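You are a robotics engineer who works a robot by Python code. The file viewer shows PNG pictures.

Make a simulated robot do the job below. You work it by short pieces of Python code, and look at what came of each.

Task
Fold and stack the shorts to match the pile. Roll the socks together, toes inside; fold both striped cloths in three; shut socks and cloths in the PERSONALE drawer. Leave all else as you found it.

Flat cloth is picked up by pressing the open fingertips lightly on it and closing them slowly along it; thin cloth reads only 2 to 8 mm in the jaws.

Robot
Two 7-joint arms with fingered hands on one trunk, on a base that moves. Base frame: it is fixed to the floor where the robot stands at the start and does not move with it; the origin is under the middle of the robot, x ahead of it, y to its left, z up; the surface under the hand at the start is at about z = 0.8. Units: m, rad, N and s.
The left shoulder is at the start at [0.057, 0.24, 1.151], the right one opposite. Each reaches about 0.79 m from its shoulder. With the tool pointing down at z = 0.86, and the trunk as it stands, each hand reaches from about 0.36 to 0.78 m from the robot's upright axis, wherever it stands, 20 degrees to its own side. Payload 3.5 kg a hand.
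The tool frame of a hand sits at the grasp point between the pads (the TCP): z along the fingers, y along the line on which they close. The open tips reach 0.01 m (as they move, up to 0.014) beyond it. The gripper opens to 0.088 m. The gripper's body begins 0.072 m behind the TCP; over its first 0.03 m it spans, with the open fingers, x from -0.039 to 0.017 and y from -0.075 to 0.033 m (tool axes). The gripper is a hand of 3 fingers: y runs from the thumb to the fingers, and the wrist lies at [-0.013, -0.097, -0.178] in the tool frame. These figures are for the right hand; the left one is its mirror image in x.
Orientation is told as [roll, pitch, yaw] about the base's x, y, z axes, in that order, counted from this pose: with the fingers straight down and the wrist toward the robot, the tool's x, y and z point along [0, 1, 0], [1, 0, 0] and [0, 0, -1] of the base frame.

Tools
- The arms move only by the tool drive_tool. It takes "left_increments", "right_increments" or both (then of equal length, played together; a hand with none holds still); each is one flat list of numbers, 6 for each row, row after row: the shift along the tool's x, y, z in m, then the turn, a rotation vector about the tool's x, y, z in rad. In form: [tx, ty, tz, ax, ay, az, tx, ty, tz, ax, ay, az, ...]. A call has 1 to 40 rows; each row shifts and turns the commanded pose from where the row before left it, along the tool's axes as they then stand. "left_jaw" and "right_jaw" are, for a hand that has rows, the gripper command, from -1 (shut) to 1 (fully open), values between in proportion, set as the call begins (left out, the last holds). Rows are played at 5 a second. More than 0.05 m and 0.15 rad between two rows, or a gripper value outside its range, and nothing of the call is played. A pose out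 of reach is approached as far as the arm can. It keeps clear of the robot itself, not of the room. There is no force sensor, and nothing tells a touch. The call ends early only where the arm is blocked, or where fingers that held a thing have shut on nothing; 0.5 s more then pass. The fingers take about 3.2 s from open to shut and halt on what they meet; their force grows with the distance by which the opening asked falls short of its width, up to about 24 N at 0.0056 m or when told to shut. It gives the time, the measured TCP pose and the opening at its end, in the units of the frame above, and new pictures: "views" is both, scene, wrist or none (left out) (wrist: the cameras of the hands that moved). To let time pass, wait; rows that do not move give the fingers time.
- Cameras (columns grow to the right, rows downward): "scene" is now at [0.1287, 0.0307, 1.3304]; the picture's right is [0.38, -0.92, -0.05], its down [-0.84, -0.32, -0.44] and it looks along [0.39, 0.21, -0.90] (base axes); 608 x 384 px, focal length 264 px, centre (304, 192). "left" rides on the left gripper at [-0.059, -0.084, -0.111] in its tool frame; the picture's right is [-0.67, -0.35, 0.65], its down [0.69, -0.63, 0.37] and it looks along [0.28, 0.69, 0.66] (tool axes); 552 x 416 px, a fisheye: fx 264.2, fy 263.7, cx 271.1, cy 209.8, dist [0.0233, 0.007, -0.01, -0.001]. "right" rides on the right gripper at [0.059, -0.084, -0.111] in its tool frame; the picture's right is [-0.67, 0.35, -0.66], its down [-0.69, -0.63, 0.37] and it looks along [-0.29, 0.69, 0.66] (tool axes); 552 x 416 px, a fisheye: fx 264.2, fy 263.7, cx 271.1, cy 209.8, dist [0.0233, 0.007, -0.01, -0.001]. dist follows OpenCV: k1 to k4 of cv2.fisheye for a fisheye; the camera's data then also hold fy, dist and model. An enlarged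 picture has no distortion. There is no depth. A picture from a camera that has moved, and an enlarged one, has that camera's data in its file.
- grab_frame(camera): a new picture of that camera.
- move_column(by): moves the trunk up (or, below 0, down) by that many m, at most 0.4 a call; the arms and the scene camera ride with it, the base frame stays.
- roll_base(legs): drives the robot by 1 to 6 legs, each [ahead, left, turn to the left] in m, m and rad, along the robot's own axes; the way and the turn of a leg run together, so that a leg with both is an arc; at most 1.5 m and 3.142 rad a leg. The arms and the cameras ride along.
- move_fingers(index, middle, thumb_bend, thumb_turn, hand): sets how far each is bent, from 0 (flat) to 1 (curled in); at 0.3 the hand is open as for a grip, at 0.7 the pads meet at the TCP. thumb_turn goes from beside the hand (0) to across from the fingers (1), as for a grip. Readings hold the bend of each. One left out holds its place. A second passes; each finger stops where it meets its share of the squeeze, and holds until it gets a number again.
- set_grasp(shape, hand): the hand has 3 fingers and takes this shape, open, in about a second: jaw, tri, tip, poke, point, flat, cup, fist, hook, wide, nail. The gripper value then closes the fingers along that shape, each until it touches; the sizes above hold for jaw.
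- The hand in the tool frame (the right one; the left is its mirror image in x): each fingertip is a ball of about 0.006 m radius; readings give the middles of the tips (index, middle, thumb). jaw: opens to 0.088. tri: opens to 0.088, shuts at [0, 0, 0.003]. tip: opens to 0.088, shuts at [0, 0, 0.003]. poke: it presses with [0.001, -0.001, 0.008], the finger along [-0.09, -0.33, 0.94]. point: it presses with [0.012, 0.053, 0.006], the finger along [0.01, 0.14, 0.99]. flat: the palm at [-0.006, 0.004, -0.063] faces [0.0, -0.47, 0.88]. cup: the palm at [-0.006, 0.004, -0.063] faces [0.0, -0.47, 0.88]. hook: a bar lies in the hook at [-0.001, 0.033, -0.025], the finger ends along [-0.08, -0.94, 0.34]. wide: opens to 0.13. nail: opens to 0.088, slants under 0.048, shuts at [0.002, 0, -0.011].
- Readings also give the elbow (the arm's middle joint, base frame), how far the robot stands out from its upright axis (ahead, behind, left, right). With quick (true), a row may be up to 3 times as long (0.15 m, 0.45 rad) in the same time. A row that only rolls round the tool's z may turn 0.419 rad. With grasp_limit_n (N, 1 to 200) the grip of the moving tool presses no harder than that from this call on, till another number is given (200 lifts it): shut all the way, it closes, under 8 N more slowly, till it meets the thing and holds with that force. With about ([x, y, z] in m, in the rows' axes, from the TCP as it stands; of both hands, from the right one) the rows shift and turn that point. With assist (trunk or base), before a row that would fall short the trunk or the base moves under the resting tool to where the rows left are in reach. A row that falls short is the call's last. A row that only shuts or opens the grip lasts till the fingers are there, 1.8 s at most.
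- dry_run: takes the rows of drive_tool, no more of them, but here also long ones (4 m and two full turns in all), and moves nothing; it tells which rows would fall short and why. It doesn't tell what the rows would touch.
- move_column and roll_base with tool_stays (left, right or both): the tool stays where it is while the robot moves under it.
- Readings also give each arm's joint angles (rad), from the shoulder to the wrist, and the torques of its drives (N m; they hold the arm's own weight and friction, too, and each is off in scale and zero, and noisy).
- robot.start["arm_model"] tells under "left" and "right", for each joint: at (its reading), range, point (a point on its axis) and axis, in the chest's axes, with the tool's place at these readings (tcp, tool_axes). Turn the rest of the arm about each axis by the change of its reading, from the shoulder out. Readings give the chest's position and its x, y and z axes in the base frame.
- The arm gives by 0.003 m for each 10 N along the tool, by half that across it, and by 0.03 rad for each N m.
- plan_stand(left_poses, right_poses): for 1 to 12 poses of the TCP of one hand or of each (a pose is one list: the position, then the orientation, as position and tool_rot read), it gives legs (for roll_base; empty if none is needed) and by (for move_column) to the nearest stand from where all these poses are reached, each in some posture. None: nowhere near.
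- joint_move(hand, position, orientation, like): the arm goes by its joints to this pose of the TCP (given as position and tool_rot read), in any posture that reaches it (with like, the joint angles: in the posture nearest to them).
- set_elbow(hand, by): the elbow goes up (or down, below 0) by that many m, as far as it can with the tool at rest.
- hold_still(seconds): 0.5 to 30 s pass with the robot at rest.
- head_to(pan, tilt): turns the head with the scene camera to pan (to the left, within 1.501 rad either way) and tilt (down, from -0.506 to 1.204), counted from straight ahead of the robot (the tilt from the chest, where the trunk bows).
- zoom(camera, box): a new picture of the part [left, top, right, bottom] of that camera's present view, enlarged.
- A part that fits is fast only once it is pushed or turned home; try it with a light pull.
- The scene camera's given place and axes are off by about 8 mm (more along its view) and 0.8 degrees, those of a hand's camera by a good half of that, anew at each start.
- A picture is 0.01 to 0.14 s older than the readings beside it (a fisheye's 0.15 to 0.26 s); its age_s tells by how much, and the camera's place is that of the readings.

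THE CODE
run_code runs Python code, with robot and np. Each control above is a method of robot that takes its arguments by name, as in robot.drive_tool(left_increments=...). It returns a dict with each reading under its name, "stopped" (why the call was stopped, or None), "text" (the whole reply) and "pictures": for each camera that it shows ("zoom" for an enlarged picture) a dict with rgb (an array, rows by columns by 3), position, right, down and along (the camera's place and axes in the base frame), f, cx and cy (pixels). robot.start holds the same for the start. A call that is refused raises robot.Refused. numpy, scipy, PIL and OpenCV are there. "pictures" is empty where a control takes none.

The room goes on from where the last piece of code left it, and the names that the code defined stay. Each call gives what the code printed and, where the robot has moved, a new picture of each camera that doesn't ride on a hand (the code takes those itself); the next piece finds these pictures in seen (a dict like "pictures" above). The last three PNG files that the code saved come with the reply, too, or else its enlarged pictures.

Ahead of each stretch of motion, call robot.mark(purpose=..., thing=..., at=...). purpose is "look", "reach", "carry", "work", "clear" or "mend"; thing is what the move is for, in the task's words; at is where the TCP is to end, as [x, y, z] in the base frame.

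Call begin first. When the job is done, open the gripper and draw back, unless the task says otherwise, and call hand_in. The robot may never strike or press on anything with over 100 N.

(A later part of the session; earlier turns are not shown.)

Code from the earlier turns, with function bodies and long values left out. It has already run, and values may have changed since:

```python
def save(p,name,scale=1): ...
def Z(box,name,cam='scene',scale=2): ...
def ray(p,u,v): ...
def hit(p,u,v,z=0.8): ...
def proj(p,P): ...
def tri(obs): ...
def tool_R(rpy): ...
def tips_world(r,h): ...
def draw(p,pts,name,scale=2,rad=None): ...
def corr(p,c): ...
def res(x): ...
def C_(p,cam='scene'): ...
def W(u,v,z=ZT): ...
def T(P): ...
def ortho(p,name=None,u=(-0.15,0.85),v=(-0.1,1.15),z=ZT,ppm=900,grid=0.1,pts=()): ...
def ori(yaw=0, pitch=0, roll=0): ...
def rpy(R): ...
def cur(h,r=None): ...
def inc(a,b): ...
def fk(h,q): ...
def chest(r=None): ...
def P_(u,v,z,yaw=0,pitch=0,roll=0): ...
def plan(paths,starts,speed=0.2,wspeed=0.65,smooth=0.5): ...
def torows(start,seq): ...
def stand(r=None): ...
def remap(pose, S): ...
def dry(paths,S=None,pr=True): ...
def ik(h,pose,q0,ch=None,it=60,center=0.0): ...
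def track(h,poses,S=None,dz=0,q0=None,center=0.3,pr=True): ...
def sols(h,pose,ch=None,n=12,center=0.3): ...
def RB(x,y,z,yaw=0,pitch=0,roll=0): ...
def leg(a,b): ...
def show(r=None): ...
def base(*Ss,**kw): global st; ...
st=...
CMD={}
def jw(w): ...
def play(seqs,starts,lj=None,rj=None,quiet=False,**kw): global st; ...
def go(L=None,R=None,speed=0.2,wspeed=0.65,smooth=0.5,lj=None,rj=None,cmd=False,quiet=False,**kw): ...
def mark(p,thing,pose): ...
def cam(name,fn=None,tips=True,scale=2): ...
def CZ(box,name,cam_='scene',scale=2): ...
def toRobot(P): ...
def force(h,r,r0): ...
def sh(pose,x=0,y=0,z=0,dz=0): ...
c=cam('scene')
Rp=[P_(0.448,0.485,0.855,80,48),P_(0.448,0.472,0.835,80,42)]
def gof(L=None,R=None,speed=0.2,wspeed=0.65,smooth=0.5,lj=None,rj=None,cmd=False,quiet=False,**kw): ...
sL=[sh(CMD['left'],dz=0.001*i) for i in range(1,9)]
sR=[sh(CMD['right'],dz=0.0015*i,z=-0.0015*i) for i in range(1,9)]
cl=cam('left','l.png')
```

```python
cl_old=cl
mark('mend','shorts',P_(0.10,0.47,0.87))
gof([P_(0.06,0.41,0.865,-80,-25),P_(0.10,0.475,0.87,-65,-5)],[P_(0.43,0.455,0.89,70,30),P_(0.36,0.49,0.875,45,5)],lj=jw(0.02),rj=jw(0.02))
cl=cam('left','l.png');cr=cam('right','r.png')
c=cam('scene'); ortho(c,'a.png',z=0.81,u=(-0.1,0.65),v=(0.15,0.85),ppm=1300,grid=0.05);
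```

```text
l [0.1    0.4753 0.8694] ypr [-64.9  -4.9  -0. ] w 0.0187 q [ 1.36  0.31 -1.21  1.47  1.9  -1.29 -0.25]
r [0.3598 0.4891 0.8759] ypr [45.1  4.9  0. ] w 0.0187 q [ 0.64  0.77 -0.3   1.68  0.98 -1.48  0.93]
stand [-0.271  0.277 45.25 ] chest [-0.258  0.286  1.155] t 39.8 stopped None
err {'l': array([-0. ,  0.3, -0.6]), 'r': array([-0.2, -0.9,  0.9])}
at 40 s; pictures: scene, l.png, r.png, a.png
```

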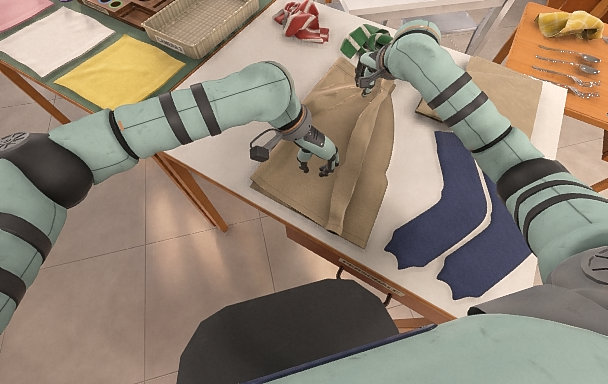

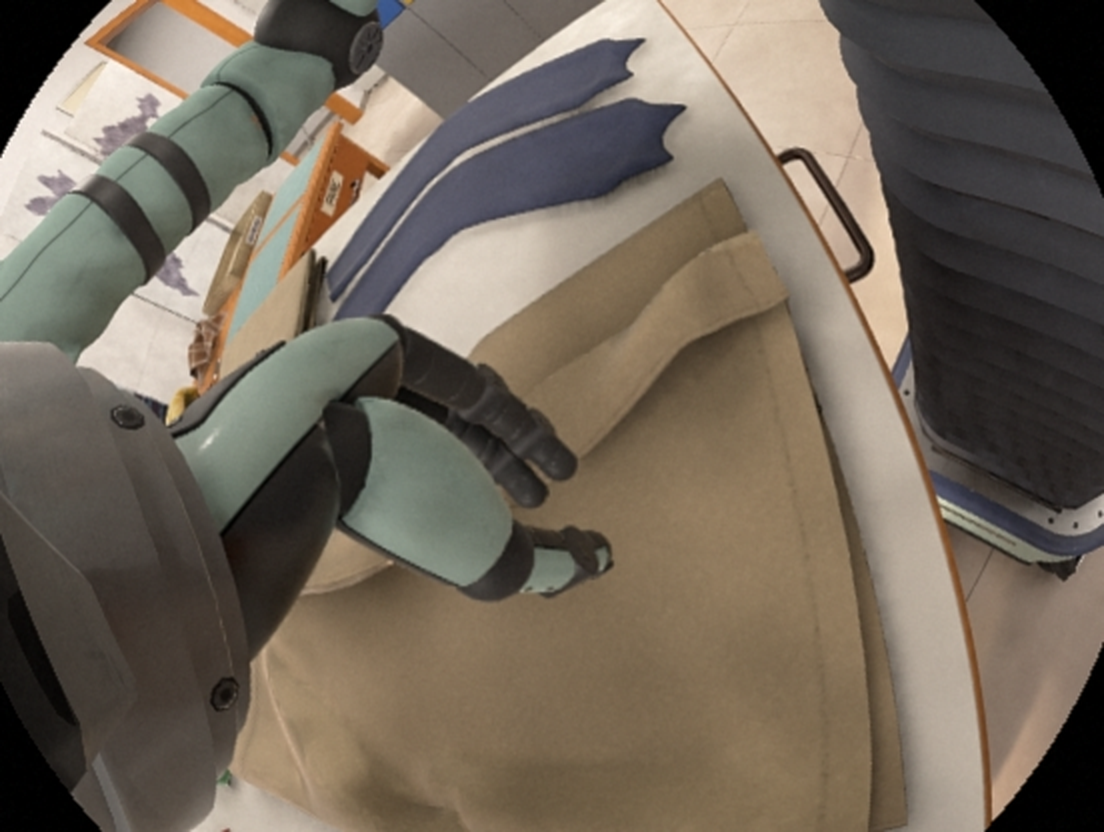

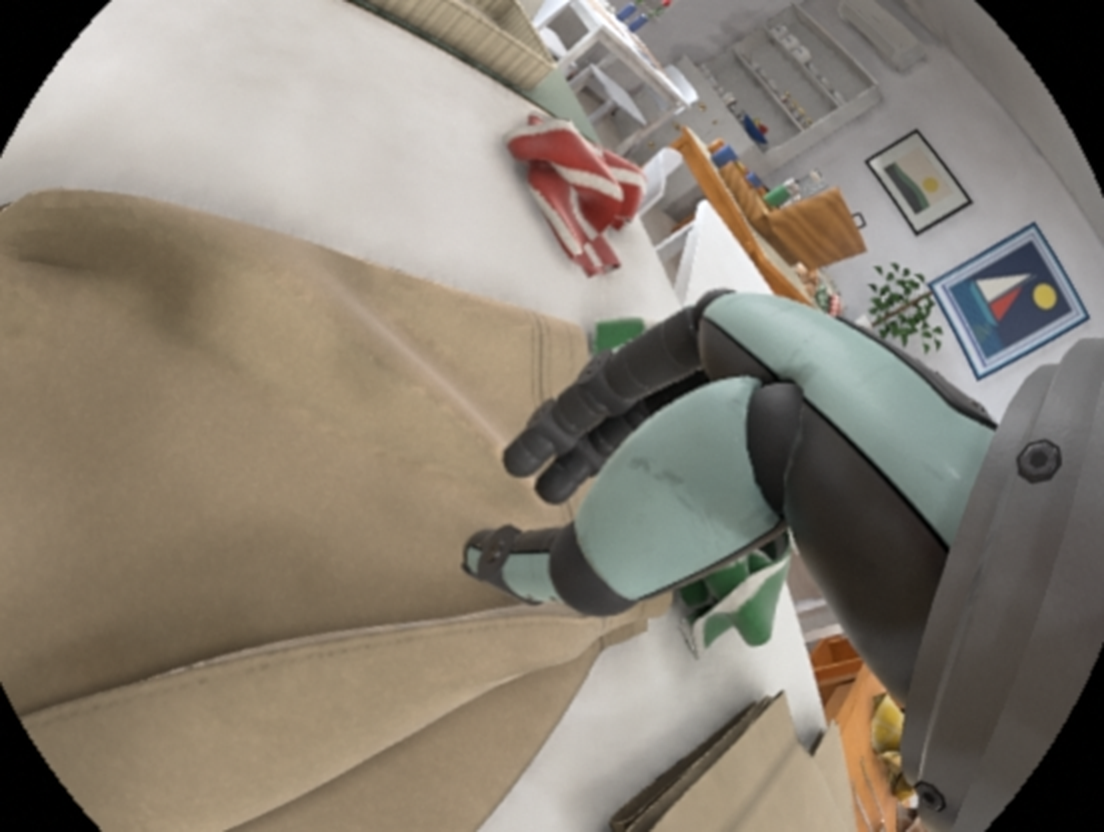

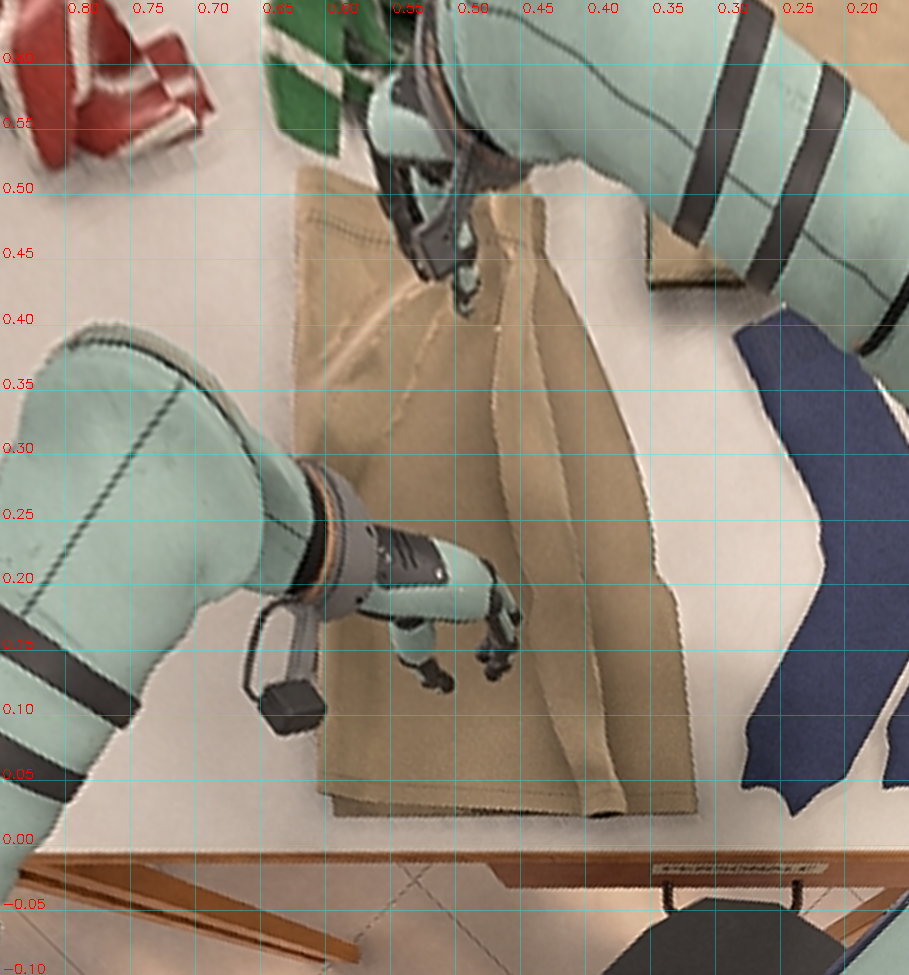

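```python
mark('mend','shorts',P_(0.085,0.345,0.83))
gof([P_(0.10,0.465,0.822,-65,0),P_(0.095,0.42,0.822,-65,0),P_(0.088,0.37,0.826,-65,0),P_(0.085,0.335,0.83,-65,0),P_(0.09,0.335,0.865,-60,0)],
    [P_(0.30,0.505,0.822,45,0),P_(0.295,0.46,0.822,45,0),P_(0.29,0.41,0.826,45,0),P_(0.285,0.37,0.83,45,0),P_(0.285,0.36,0.865,40,0)],speed=[0.15,0.08,0.08,0.08,0.12],smooth=0.3)
cl=cam('left','l.png');cr=cam('right','r.png')
c=cam('scene'); ortho(c,'a.png',z=0.81,u=(-0.1,0.65),v=(0.15,0.85),ppm=1300,grid=0.05);
```

```text
l [0.09   0.3345 0.8656] ypr [-60.1   0.3  -0.1] w 0.0187 q [ 1.34  0.09 -1.28  1.57  1.56 -1.14  0.15]
r [0.2851 0.3609 0.8648] ypr [40.2 -0.   0. ] w 0.0187 q [ 0.22  0.97 -0.14  2.16  1.09 -1.63  1.2 ]
stand [-0.271  0.277 45.25 ] chest [-0.258  0.285  1.155] t 43.4 stopped None
err {'l': array([ 0. , -0.5,  0.6]), 'r': array([ 0.1,  0.9, -0.2])}
at 43 s; pictures: scene, l.png, r.png, a.png
```

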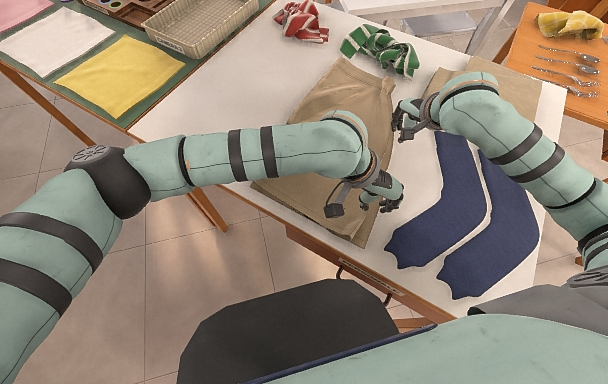

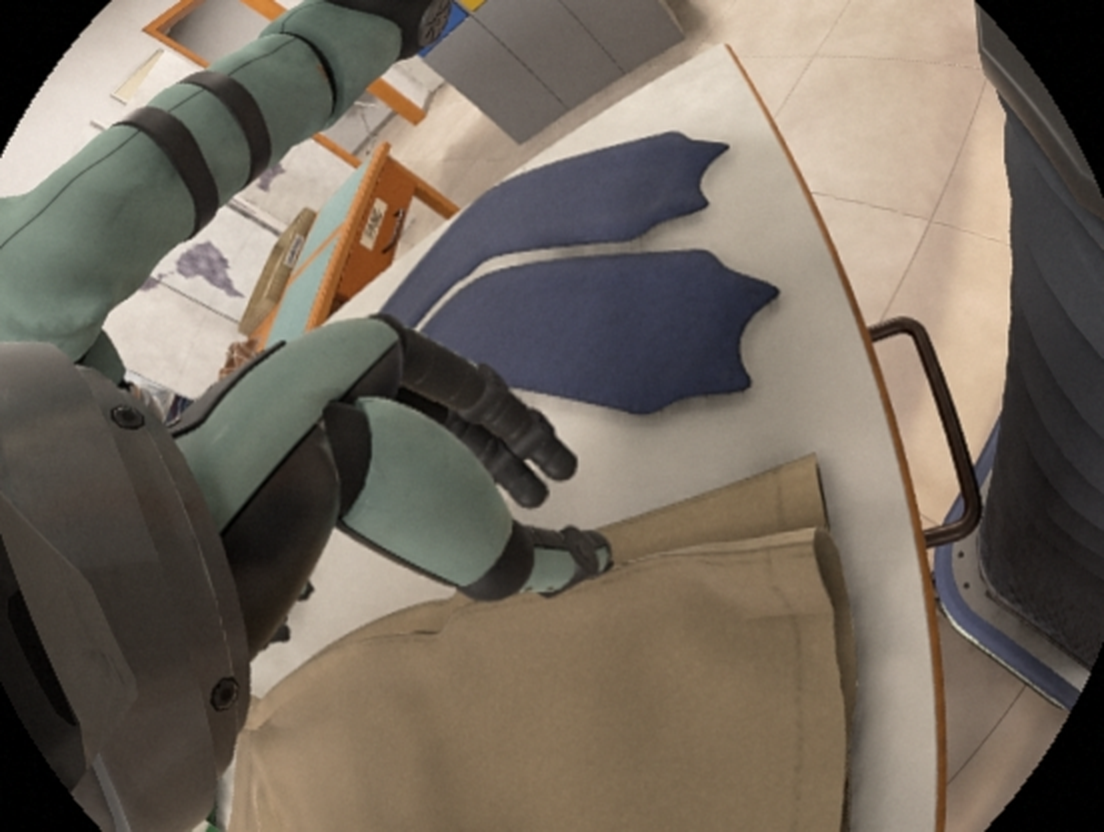

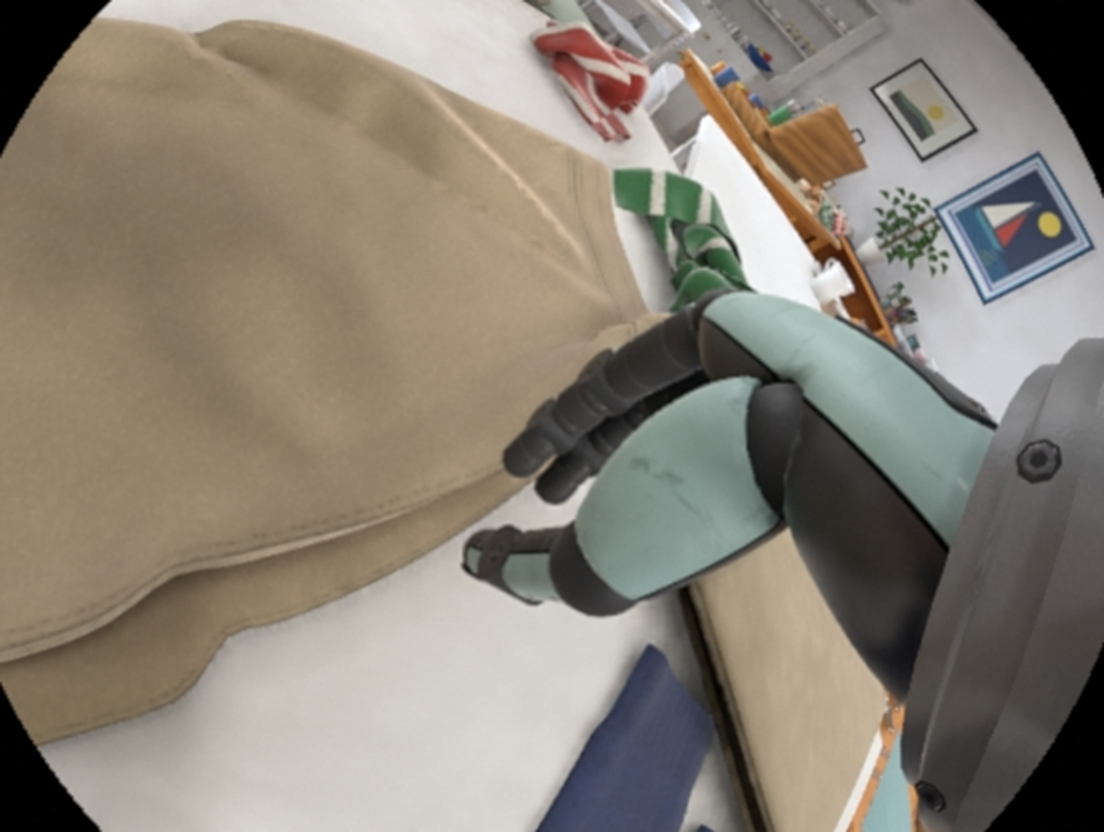

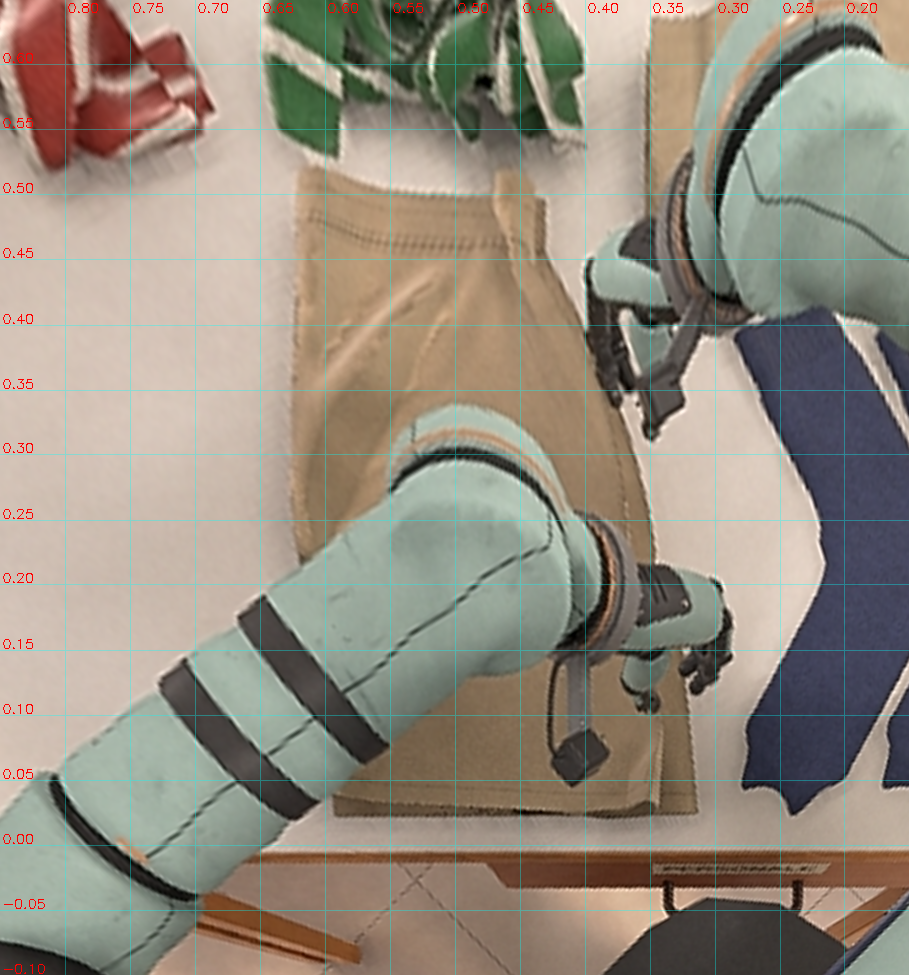

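```python
print([T(hit(cl,a/2,b/2,0)).round(2) for a,b in [(520,142),(684,40),(420,120)]])
ortho(cr,'b.png',z=0.812,u=(0.1,0.55),v=(0.25,0.7),ppm=1800,grid=0.05);ortho(cl,'a.png',z=0.812,u=(0.0,0.45),v=(0.25,0.7),ppm=1800,grid=0.05);
Lp=[P_(0.20,0.55,0.88,-15),P_(0.231,0.585,0.815,0),P_(0.231,0.585,0.95,0),P_(0.15,0.52,1.10,25,20)]
Rp=[P_(0.25,0.37,0.87,15),P_(0.231,0.38,0.815,0),P_(0.231,0.38,0.95,0),P_(0.237,0.335,1.10,25,20)]
dry({'left':Lp,'right':Rp}); track('left',Lp);track('right',Rp);
```

```text
[array([ 1.1 , -1.93,  0.  ]), array([ 0.16, -1.88,  0.  ]), array([ 2.42, -3.71, -0.  ])]
right hand would fall short: row 4 (row 4: joint 4, 6 at its end (1 is at the shoulder); short by 0.083 m and 0.297 rad; the last pose is in reach with the trunk moved by -0.05 m; with assist the robot looks for a place from which the rows are in reach)
l [ 1.32  0.22 -1.05  1.22  1.35 -1.17  0.46] err 0.000 0.000 elbow [-0.01  0.39  1.05] wrist [0.27 0.4  1.06]
l [ 1.27  0.06 -1.03  0.88  1.12 -1.    0.53] err 0.000 0.000 elbow [0.02 0.36 1.03] wrist [0.29 0.42 0.99]
l [ 1.48  0.2  -1.    1.11  1.36 -1.29  0.73] err 0.000 0.000 elbow [0.01 0.39 1.1 ] wrist [0.29 0.42 1.13]
l [ 1.8   0.44 -1.18  1.88  1.31 -1.83  2.04] err 0.000 0.000 elbow [-0.02  0.42  1.21] wrist [0.21 0.26 1.23]
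r [ 0.5   1.11 -0.57  2.27  1.16 -2.04  2.15] err 0.000 0.000 elbow [ 0.53 -0.08  1.02] wrist [0.4  0.18 1.05]
r [ 0.2  -0.03  0.    2.13  0.22 -2.1   1.36] err 0.000 0.000 elbow [ 0.26 -0.03  0.85] wrist [0.37 0.2  0.99]
r [ 0.62 -0.38  0.33  2.32  0.01 -2.38  0.96] err 0.000 0.000 elbow [0.21 0.11 0.91] wrist [0.37 0.2  1.13]
r [ 1.32 -0.4   0.88  2.51  0.14 -2.47  0.04] err 0.028 0.112 elbow [0.22 0.22 1.04] wrist [0.4  0.12 1.24]
at 43 s; pictures: scene, b.png, a.png
```

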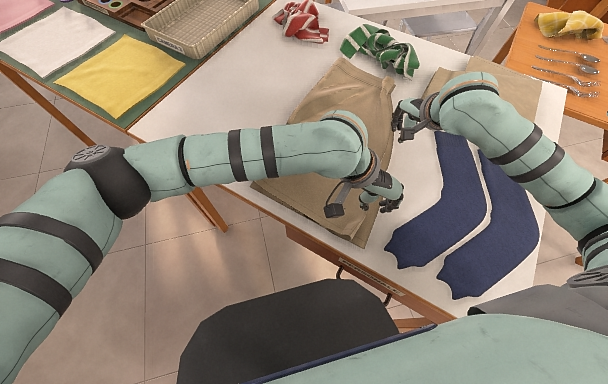

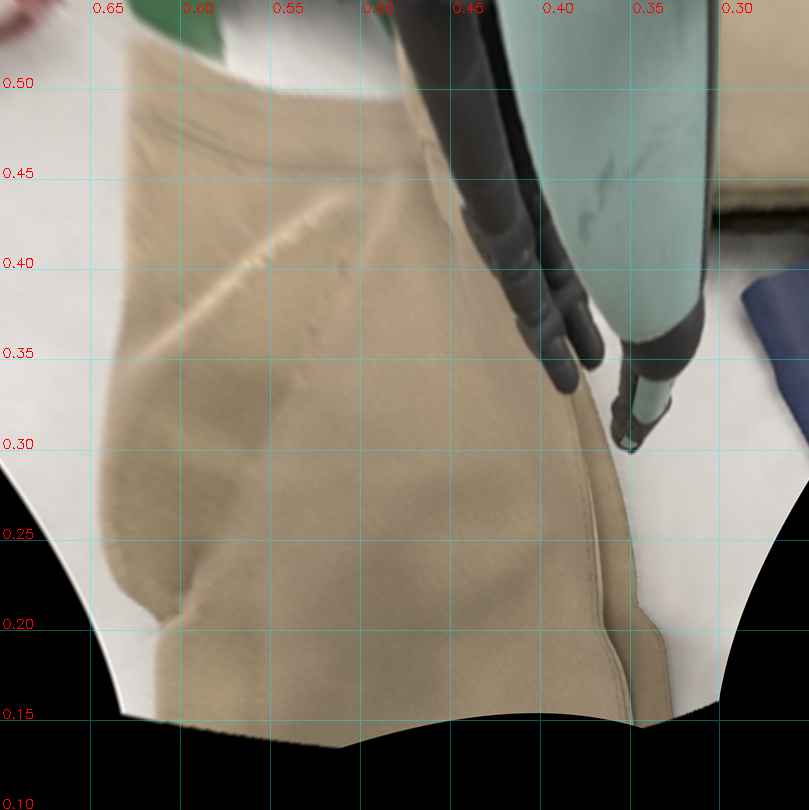

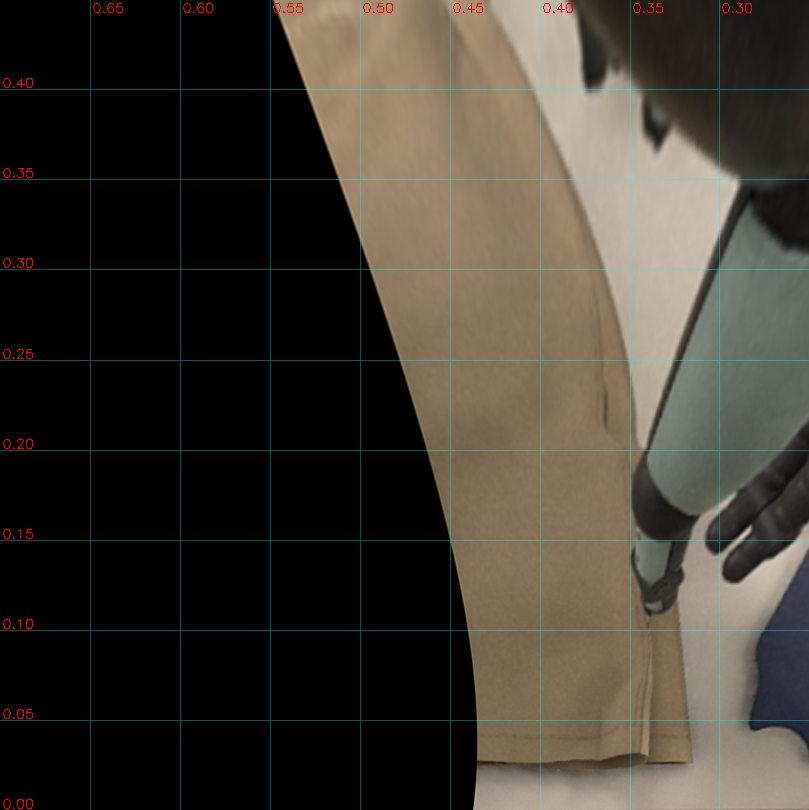

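```python
mark('reach','shorts',P_(0.231,0.585,0.813))
gof([P_(0.16,0.48,0.885,-25),P_(0.228,0.588,0.865,-3),P_(0.231,0.588,0.835,0),P_(0.231,0.588,0.824,0)],
    [P_(0.26,0.38,0.875,20),P_(0.233,0.40,0.86,2),P_(0.231,0.40,0.835,0),P_(0.231,0.40,0.82,0)],speed=[0.2,0.2,0.1,0.06],lj=jw(0.078),rj=jw(0.078))
s1=st
gof([P_(0.231,0.588,0.822,0),P_(0.231,0.588,0.813,0)],[P_(0.231,0.383,0.818,0),P_(0.231,0.383,0.8125,0)],speed=0.04,smooth=0.2)
print(force('left',st,s1),force('right',st,s1))
cl=cam('left','l.png');cr=cam('right','r.png')
```

```text
l [0.2305 0.5889 0.8248] ypr [ 0.  -0.   0.3] w 0.079 q [ 1.36  0.13 -1.19  0.94  1.22 -0.96  0.62]
r [0.2309 0.4004 0.8193] ypr [0.1 0.1 0. ] w 0.0787 q [ 0.38  0.6  -0.44  2.11  0.95 -2.44  2.28]
stand [-0.271  0.277 45.25 ] chest [-0.258  0.286  1.155] t 47.1 stopped None
err {'l': array([-0.5,  0.9,  0.8]), 'r': array([-0.1,  0.4, -0.7])}
l [0.2307 0.5878 0.8148] ypr [0.1 0.1 0. ] w 0.079 q [ 1.34  0.1  -1.19  0.9   1.21 -0.93  0.59]
r [0.231  0.382  0.8137] ypr [-0.3  0.1  0. ] w 0.0787 q [ 0.33  0.65 -0.44  2.14  0.94 -2.39  2.28]
stand [-0.271  0.277 45.25 ] chest [-0.259  0.286  1.155] t 48.7 stopped None
err {'l': array([-0.3, -0.2,  1.8]), 'r': array([-0. , -1. ,  1.2])}
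[-2.7483 -0.0885  5.4228] [-0.6508  1.8731  1.3966]
at 49 s; pictures: scene, l.png, r.png
```

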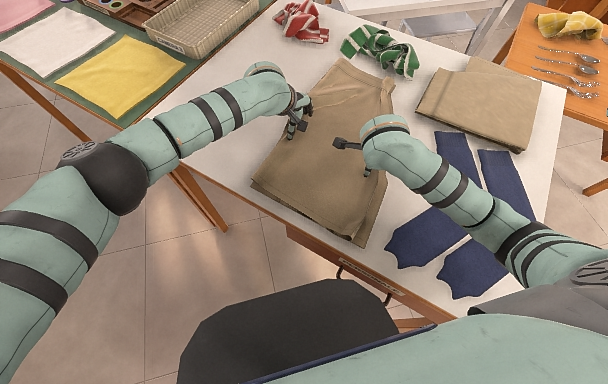

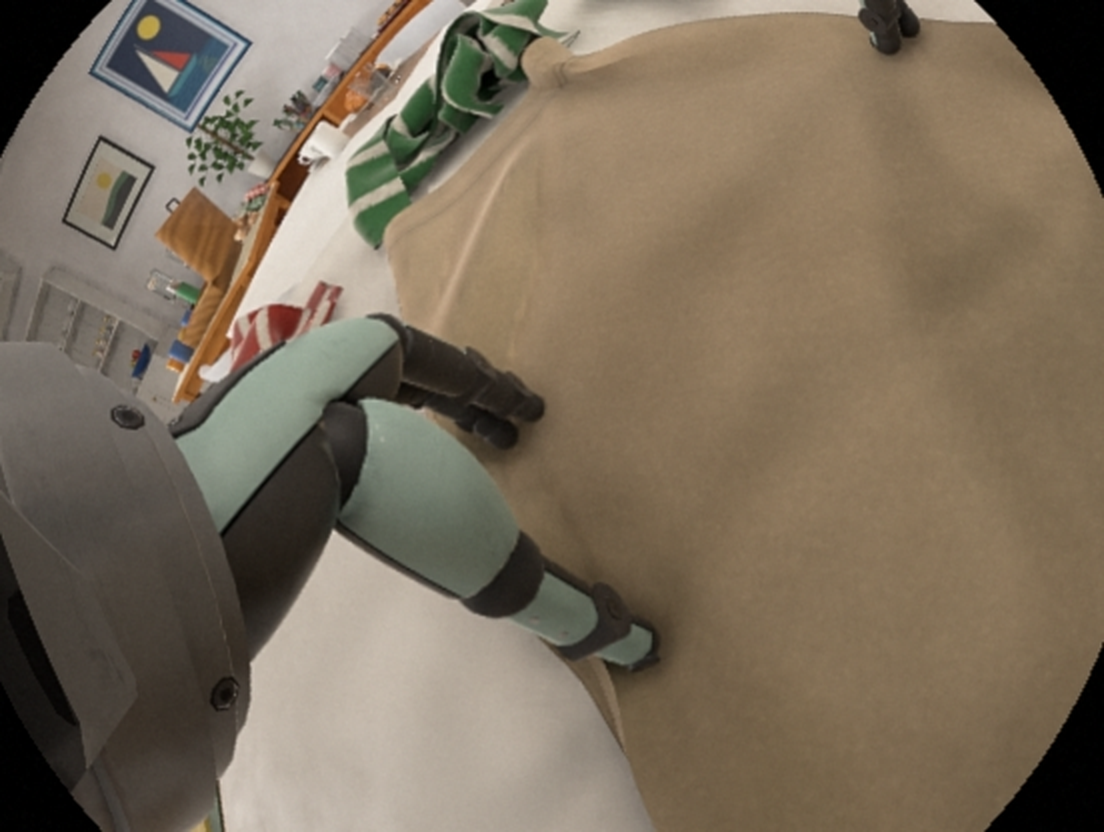

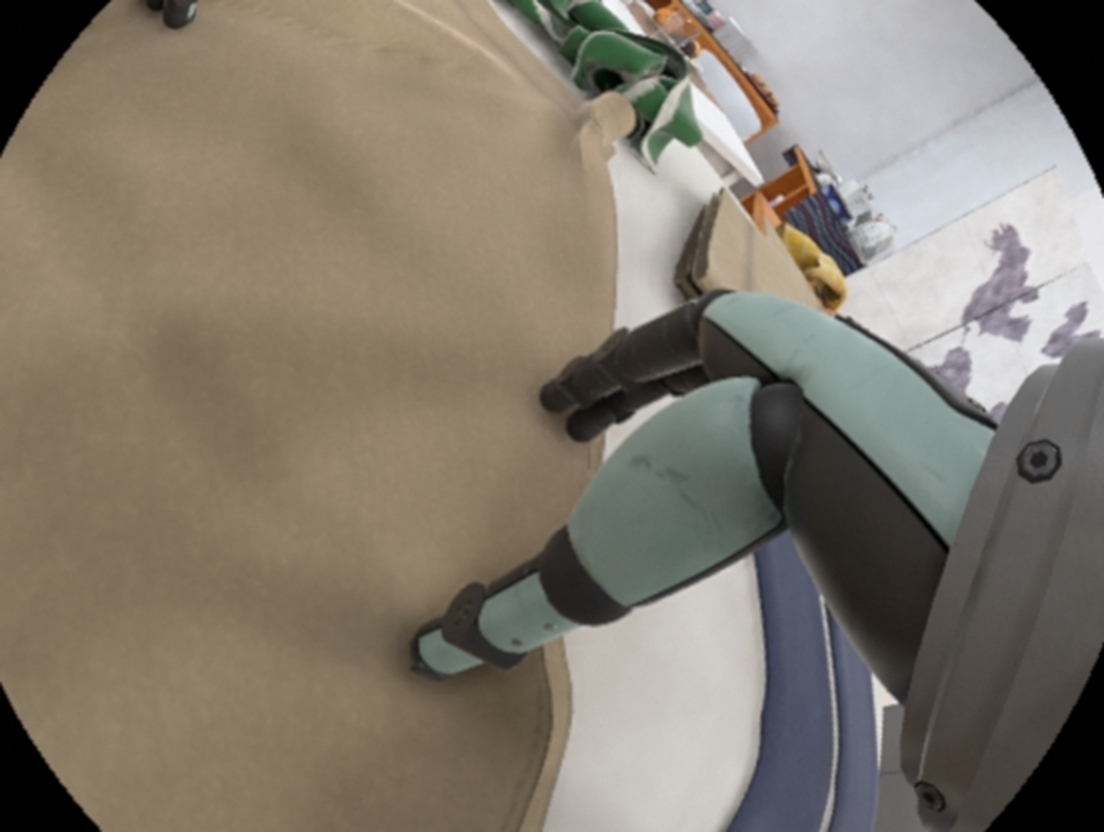

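```python
mark('work','shorts',CMD['left'])
sL=[sh(CMD['left']) for i in range(1,16)]
sR=[sh(CMD['right'],dz=-min(0.001,0.0005*i)) for i in range(1,16)]
play({'left':sL,'right':sR},dict(CMD),lj=-1,rj=-1)
print(st['left_fingertips'],st['right_fingertips'],force('left',st,s1),force('right',st,s1))
cl=cam('left','l.png');cr=cam('right','r.png')
```

```text
l [0.2309 0.5869 0.8168] ypr [0.  0.1 0. ] w 0.0 q [ 1.35  0.1  -1.19  0.9   1.21 -0.93  0.59]
r [0.2306 0.3822 0.8142] ypr [-0.4 -0.   0.2] w 0.0 q [ 0.33  0.65 -0.44  2.14  0.94 -2.39  2.28]
stand [-0.271  0.277 45.25 ] chest [-0.26   0.285  1.155] t 55.8 stopped None
err {'l': array([-0.1, -1.1,  3.8]), 'r': array([-0.4, -0.8,  2.7])}
[[-0.0052, 0.0001, 0.0031], [0.0093, 0.0003, 0.0046], [-0.0005, -0.0158, 0.0028]] [[0.0057, 0.0022, 0.004], [-0.0101, 0.0015, 0.0032], [-0.0005, -0.0138, 0.0034]] [-0.6765 -0.7018  8.8716] [1.7036 3.6355 3.562 ]
at 56 s; pictures: scene, l.png, r.png
```

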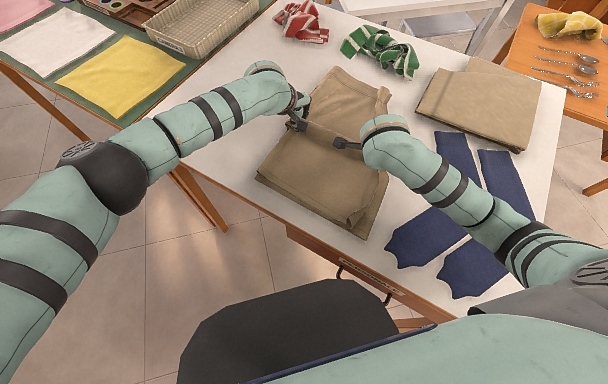

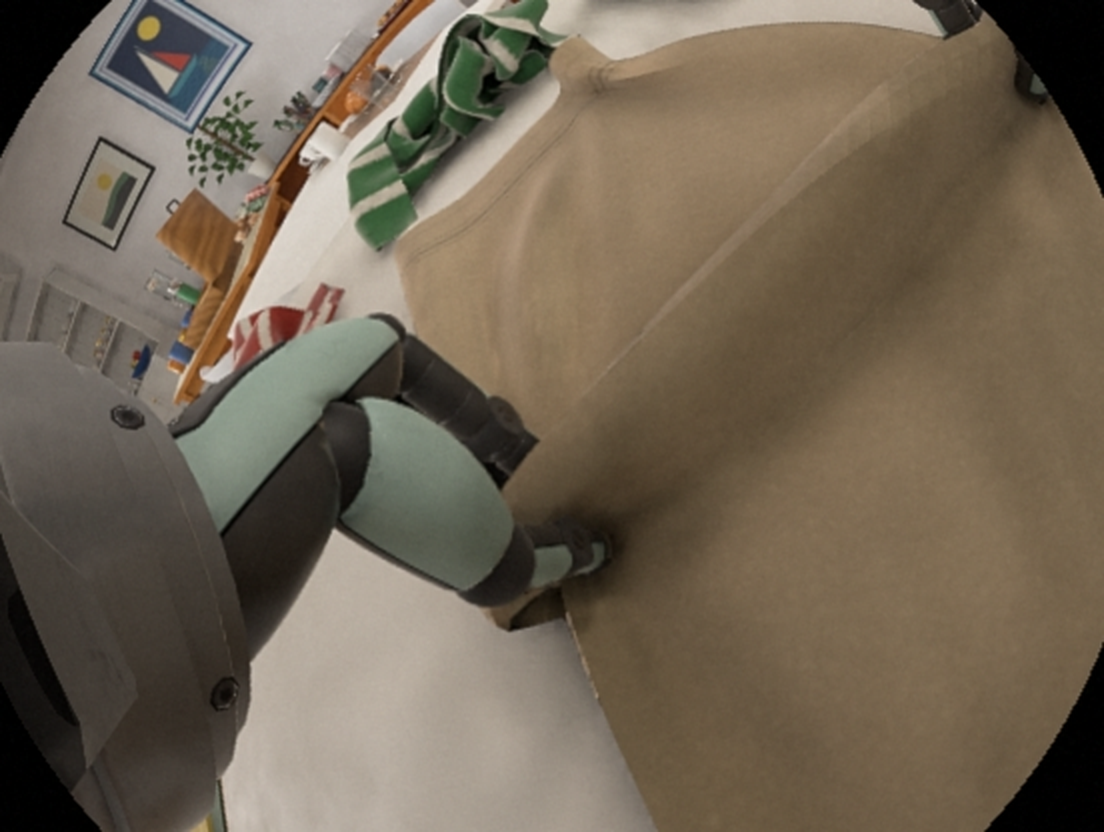

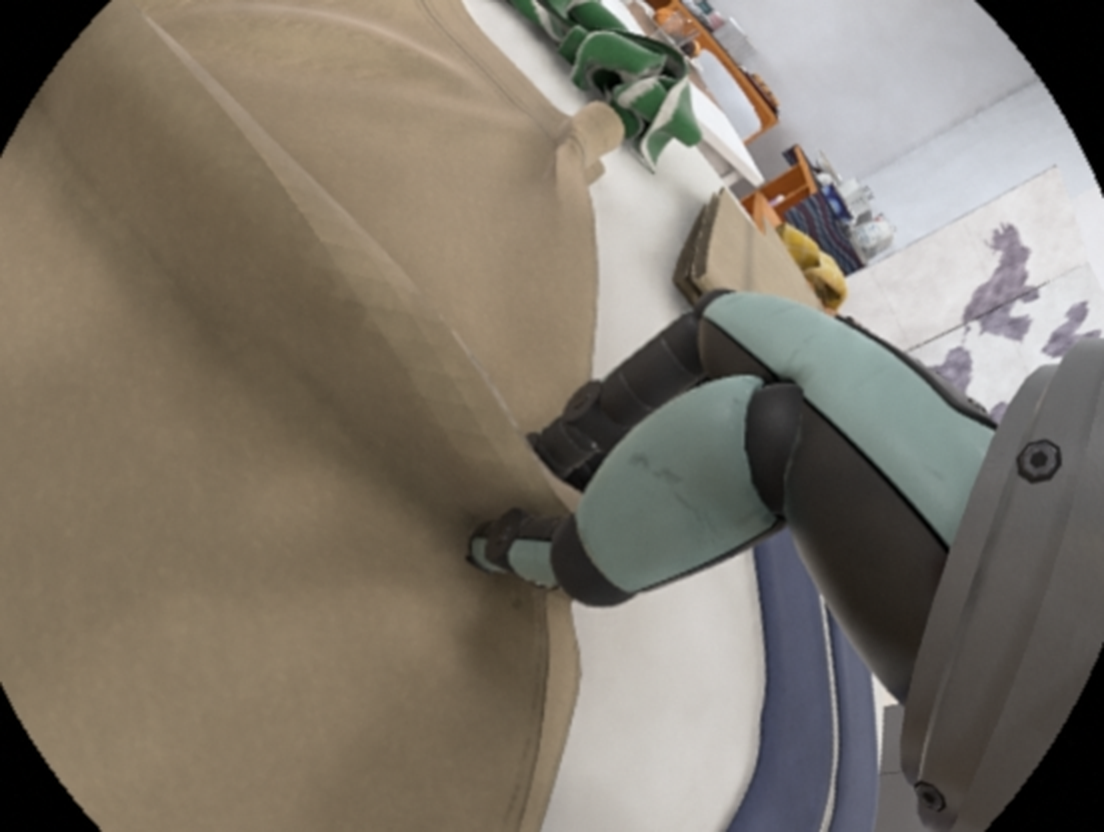

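```python
mark('carry','shorts',P_(0.231,0.59,0.92))
gof([P_(0.232,0.59,0.86,0,3),P_(0.235,0.61,0.93,3,15)],[P_(0.234,0.383,0.86,0,3),P_(0.247,0.403,0.93,3,15)],speed=0.12)
cl=cam('left','l.png');cr=cam('right','r.png'); CZ([240,50,440,250],'a.png')
```

```text
l [0.2354 0.6102 0.9262] ypr [ 2.9 14.8 -0.3] w 0.0 q [ 1.36  0.33 -1.09  1.31  1.   -0.96  0.87]
r [0.2474 0.4041 0.9279] ypr [ 3.  14.8  0.1] w 0.0 q [ 0.45  0.47 -0.31  2.3   0.88 -2.76  2.17]
stand [-0.271  0.277 45.25 ] chest [-0.258  0.287  1.155] t 58.0 stopped None
err {'l': array([ 0.4,  0.2, -3.8]), 'r': array([ 0.4,  1.1, -2.1])}
at 58 s; pictures: scene, l.png, r.png, a.png
```

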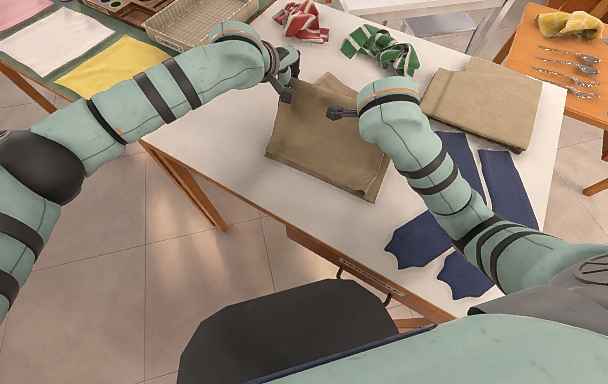

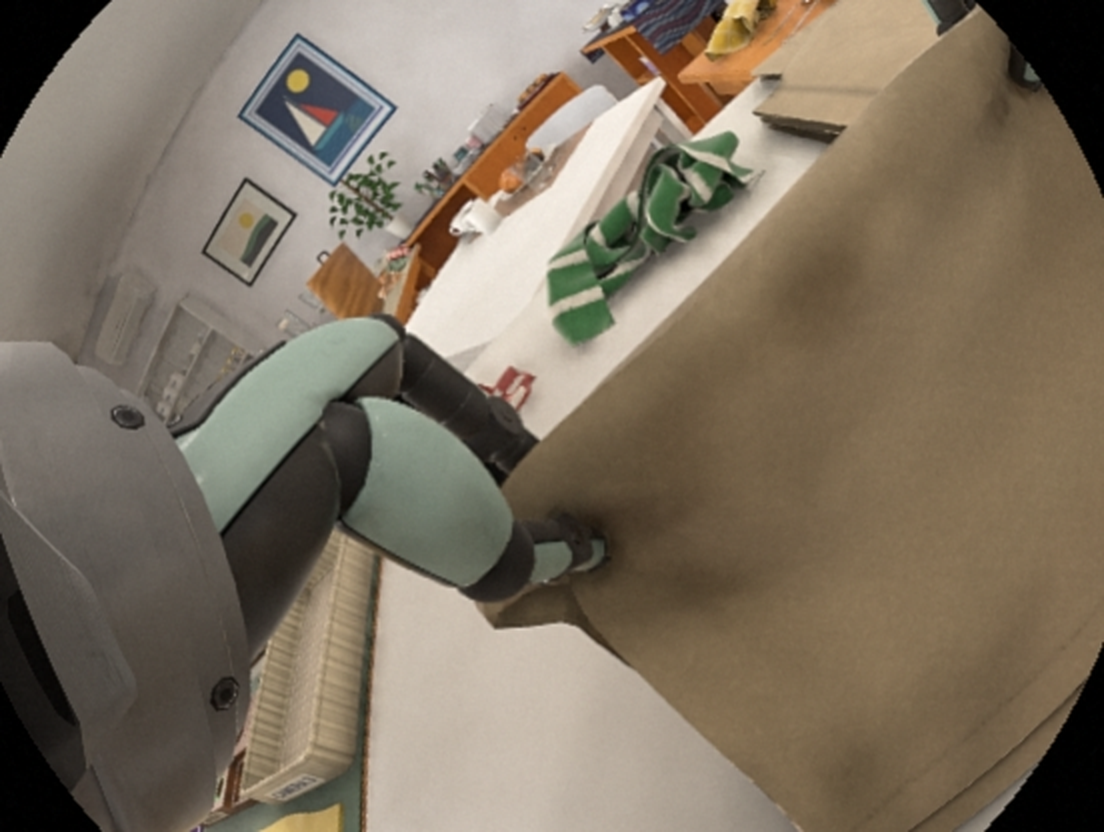

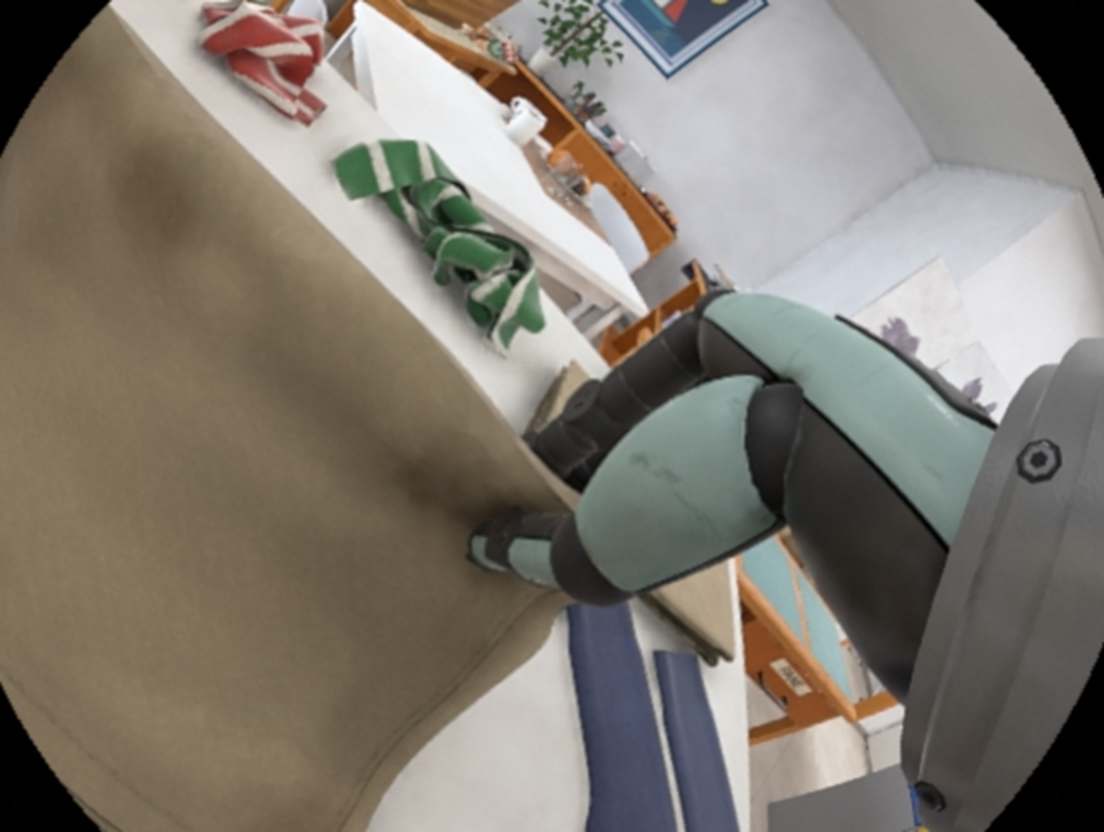

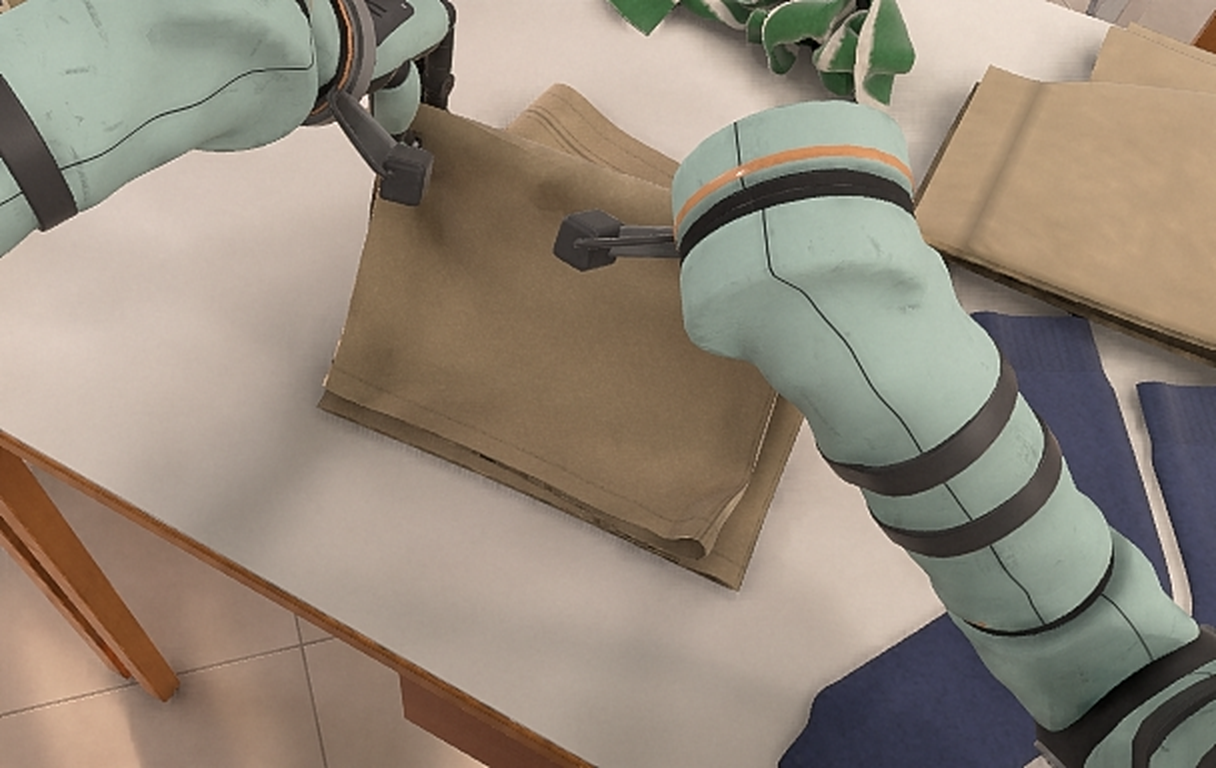

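```python
def pair(u,v,z,yaw,pitch=0,d=0.206,dy=0,roll=0):
    a=np.radians(yaw); n=np.array([-np.sin(a),np.cos(a)])*d/2
    return P_(u+n[0],v+n[1],z,yaw-dy,pitch,roll),P_(u-n[0],v-n[1],z,yaw+dy,pitch,-roll)
def rob(x,y,S=None):
    S=stand() if S is None else S; a=np.radians(S[2]); return S[0]+x*np.cos(a)-y*np.sin(a),S[1]+x*np.sin(a)+y*np.cos(a)
print(rob(0.61,-0.12))
ws=[pair(0.245,0.56,1.02,22,25),pair(*rob(0.61,-0.12),1.10,45.25,38)]
dry({'left':[w[0] for w in ws],'right':[w[1] for w in ws]})
S3=(0.445,-0.42,90); S_=tuple(stand())
ws2=ws+[pair(0.565,0.31,1.06,90,35),pair(0.565,0.28,0.99,90,35),pair(0.565,0.12,0.85,90,40)]
dry({'left':[w[0] for w in ws2],'right':[w[1] for w in ws2]},[S_,S_,S3,S3,S3])
track('left',[w[0] for w in ws2],[S_,S_,S3,S3,S3]);track('right',[w[1] for w in ws2],[S_,S_,S3,S3,S3]);
```

```text
(np.float64(0.24361524328712825), np.float64(0.6259007477396359))
every row is in reach
every row is in reach
l [ 1.26  0.38 -0.85  1.6   0.74 -1.4   1.29] err 0.000 0.000 elbow [-0.06  0.42  1.06] wrist [0.21 0.4  1.14]
l [ 1.13  0.14 -0.54  1.73  0.31 -1.83  1.37] err 0.000 0.000 elbow [-0.03  0.37  1.01] wrist [0.2  0.37 1.18]
l [ 1.37  0.21 -0.68  1.1   0.31 -1.3   1.36] err 0.000 0.000 elbow [-0.01  0.4   1.07] wrist [0.26 0.48 1.15]
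l [ 1.16  0.17 -0.67  1.23  0.14 -1.3   1.4 ] err 0.000 0.000 elbow [-0.03  0.38  1.02] wrist [0.24 0.45 1.08]
l [ 0.5   0.07 -0.77  1.65 -0.48 -1.26  1.48] err 0.000 0.000 elbow [-0.11  0.25  0.88] wrist [0.17 0.3  0.92]
r [ 0.61  0.09  0.02  2.24  0.31 -2.1   1.02] err 0.000 0.000 elbow [0.33 0.08 0.9 ] wrist [0.36 0.23 1.14]
r [ 0.82  0.67 -0.21  2.03  0.68 -1.58  1.11] err 0.000 0.000 elbow [0.48 0.06 0.99] wrist [0.41 0.26 1.18]
r [ 1.05  0.63 -0.39  1.44  0.56 -1.14  0.95] err 0.000 0.000 elbow [0.48 0.11 1.03] wrist [0.46 0.38 1.15]
r [ 0.85  0.58 -0.36  1.56  0.41 -1.08  0.97] err 0.000 0.000 elbow [0.46 0.08 0.98] wrist [0.45 0.35 1.08]
r [ 0.18  0.46 -0.33  1.97 -0.17 -0.82  1.05] err 0.000 0.000 elbow [ 0.38 -0.09  0.88] wrist [0.38 0.2  0.92]
at 58 s; pictures: scene
```

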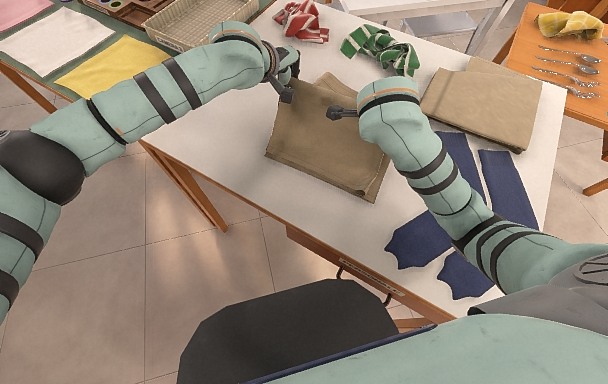

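```python
mark('carry','shorts',ws[-1][0])
gof([w[0] for w in ws],[w[1] for w in ws],speed=0.15,wspeed=0.5)
cl=cam('left','l.png');cr=cam('right','r.png')
```

```text
l [0.1705 0.6982 1.0998] ypr [45.  38.1  0.4] w 0.0 q [ 1.35  0.41 -0.86  1.75  0.64 -1.92  1.78]
r [0.3163 0.5527 1.0992] ypr [45.3 37.8 -0.1] w 0.0 q [ 0.91  0.94 -0.43  2.06  0.74 -1.51  1.36]
stand [-0.271  0.277 45.25 ] chest [-0.257  0.287  1.154] t 61.0 stopped None
err {'l': array([ 0. , -0.2, -0.2]), 'r': array([-0.4, -0.7, -0.8])}
at 62 s; pictures: scene, l.png, r.png
```

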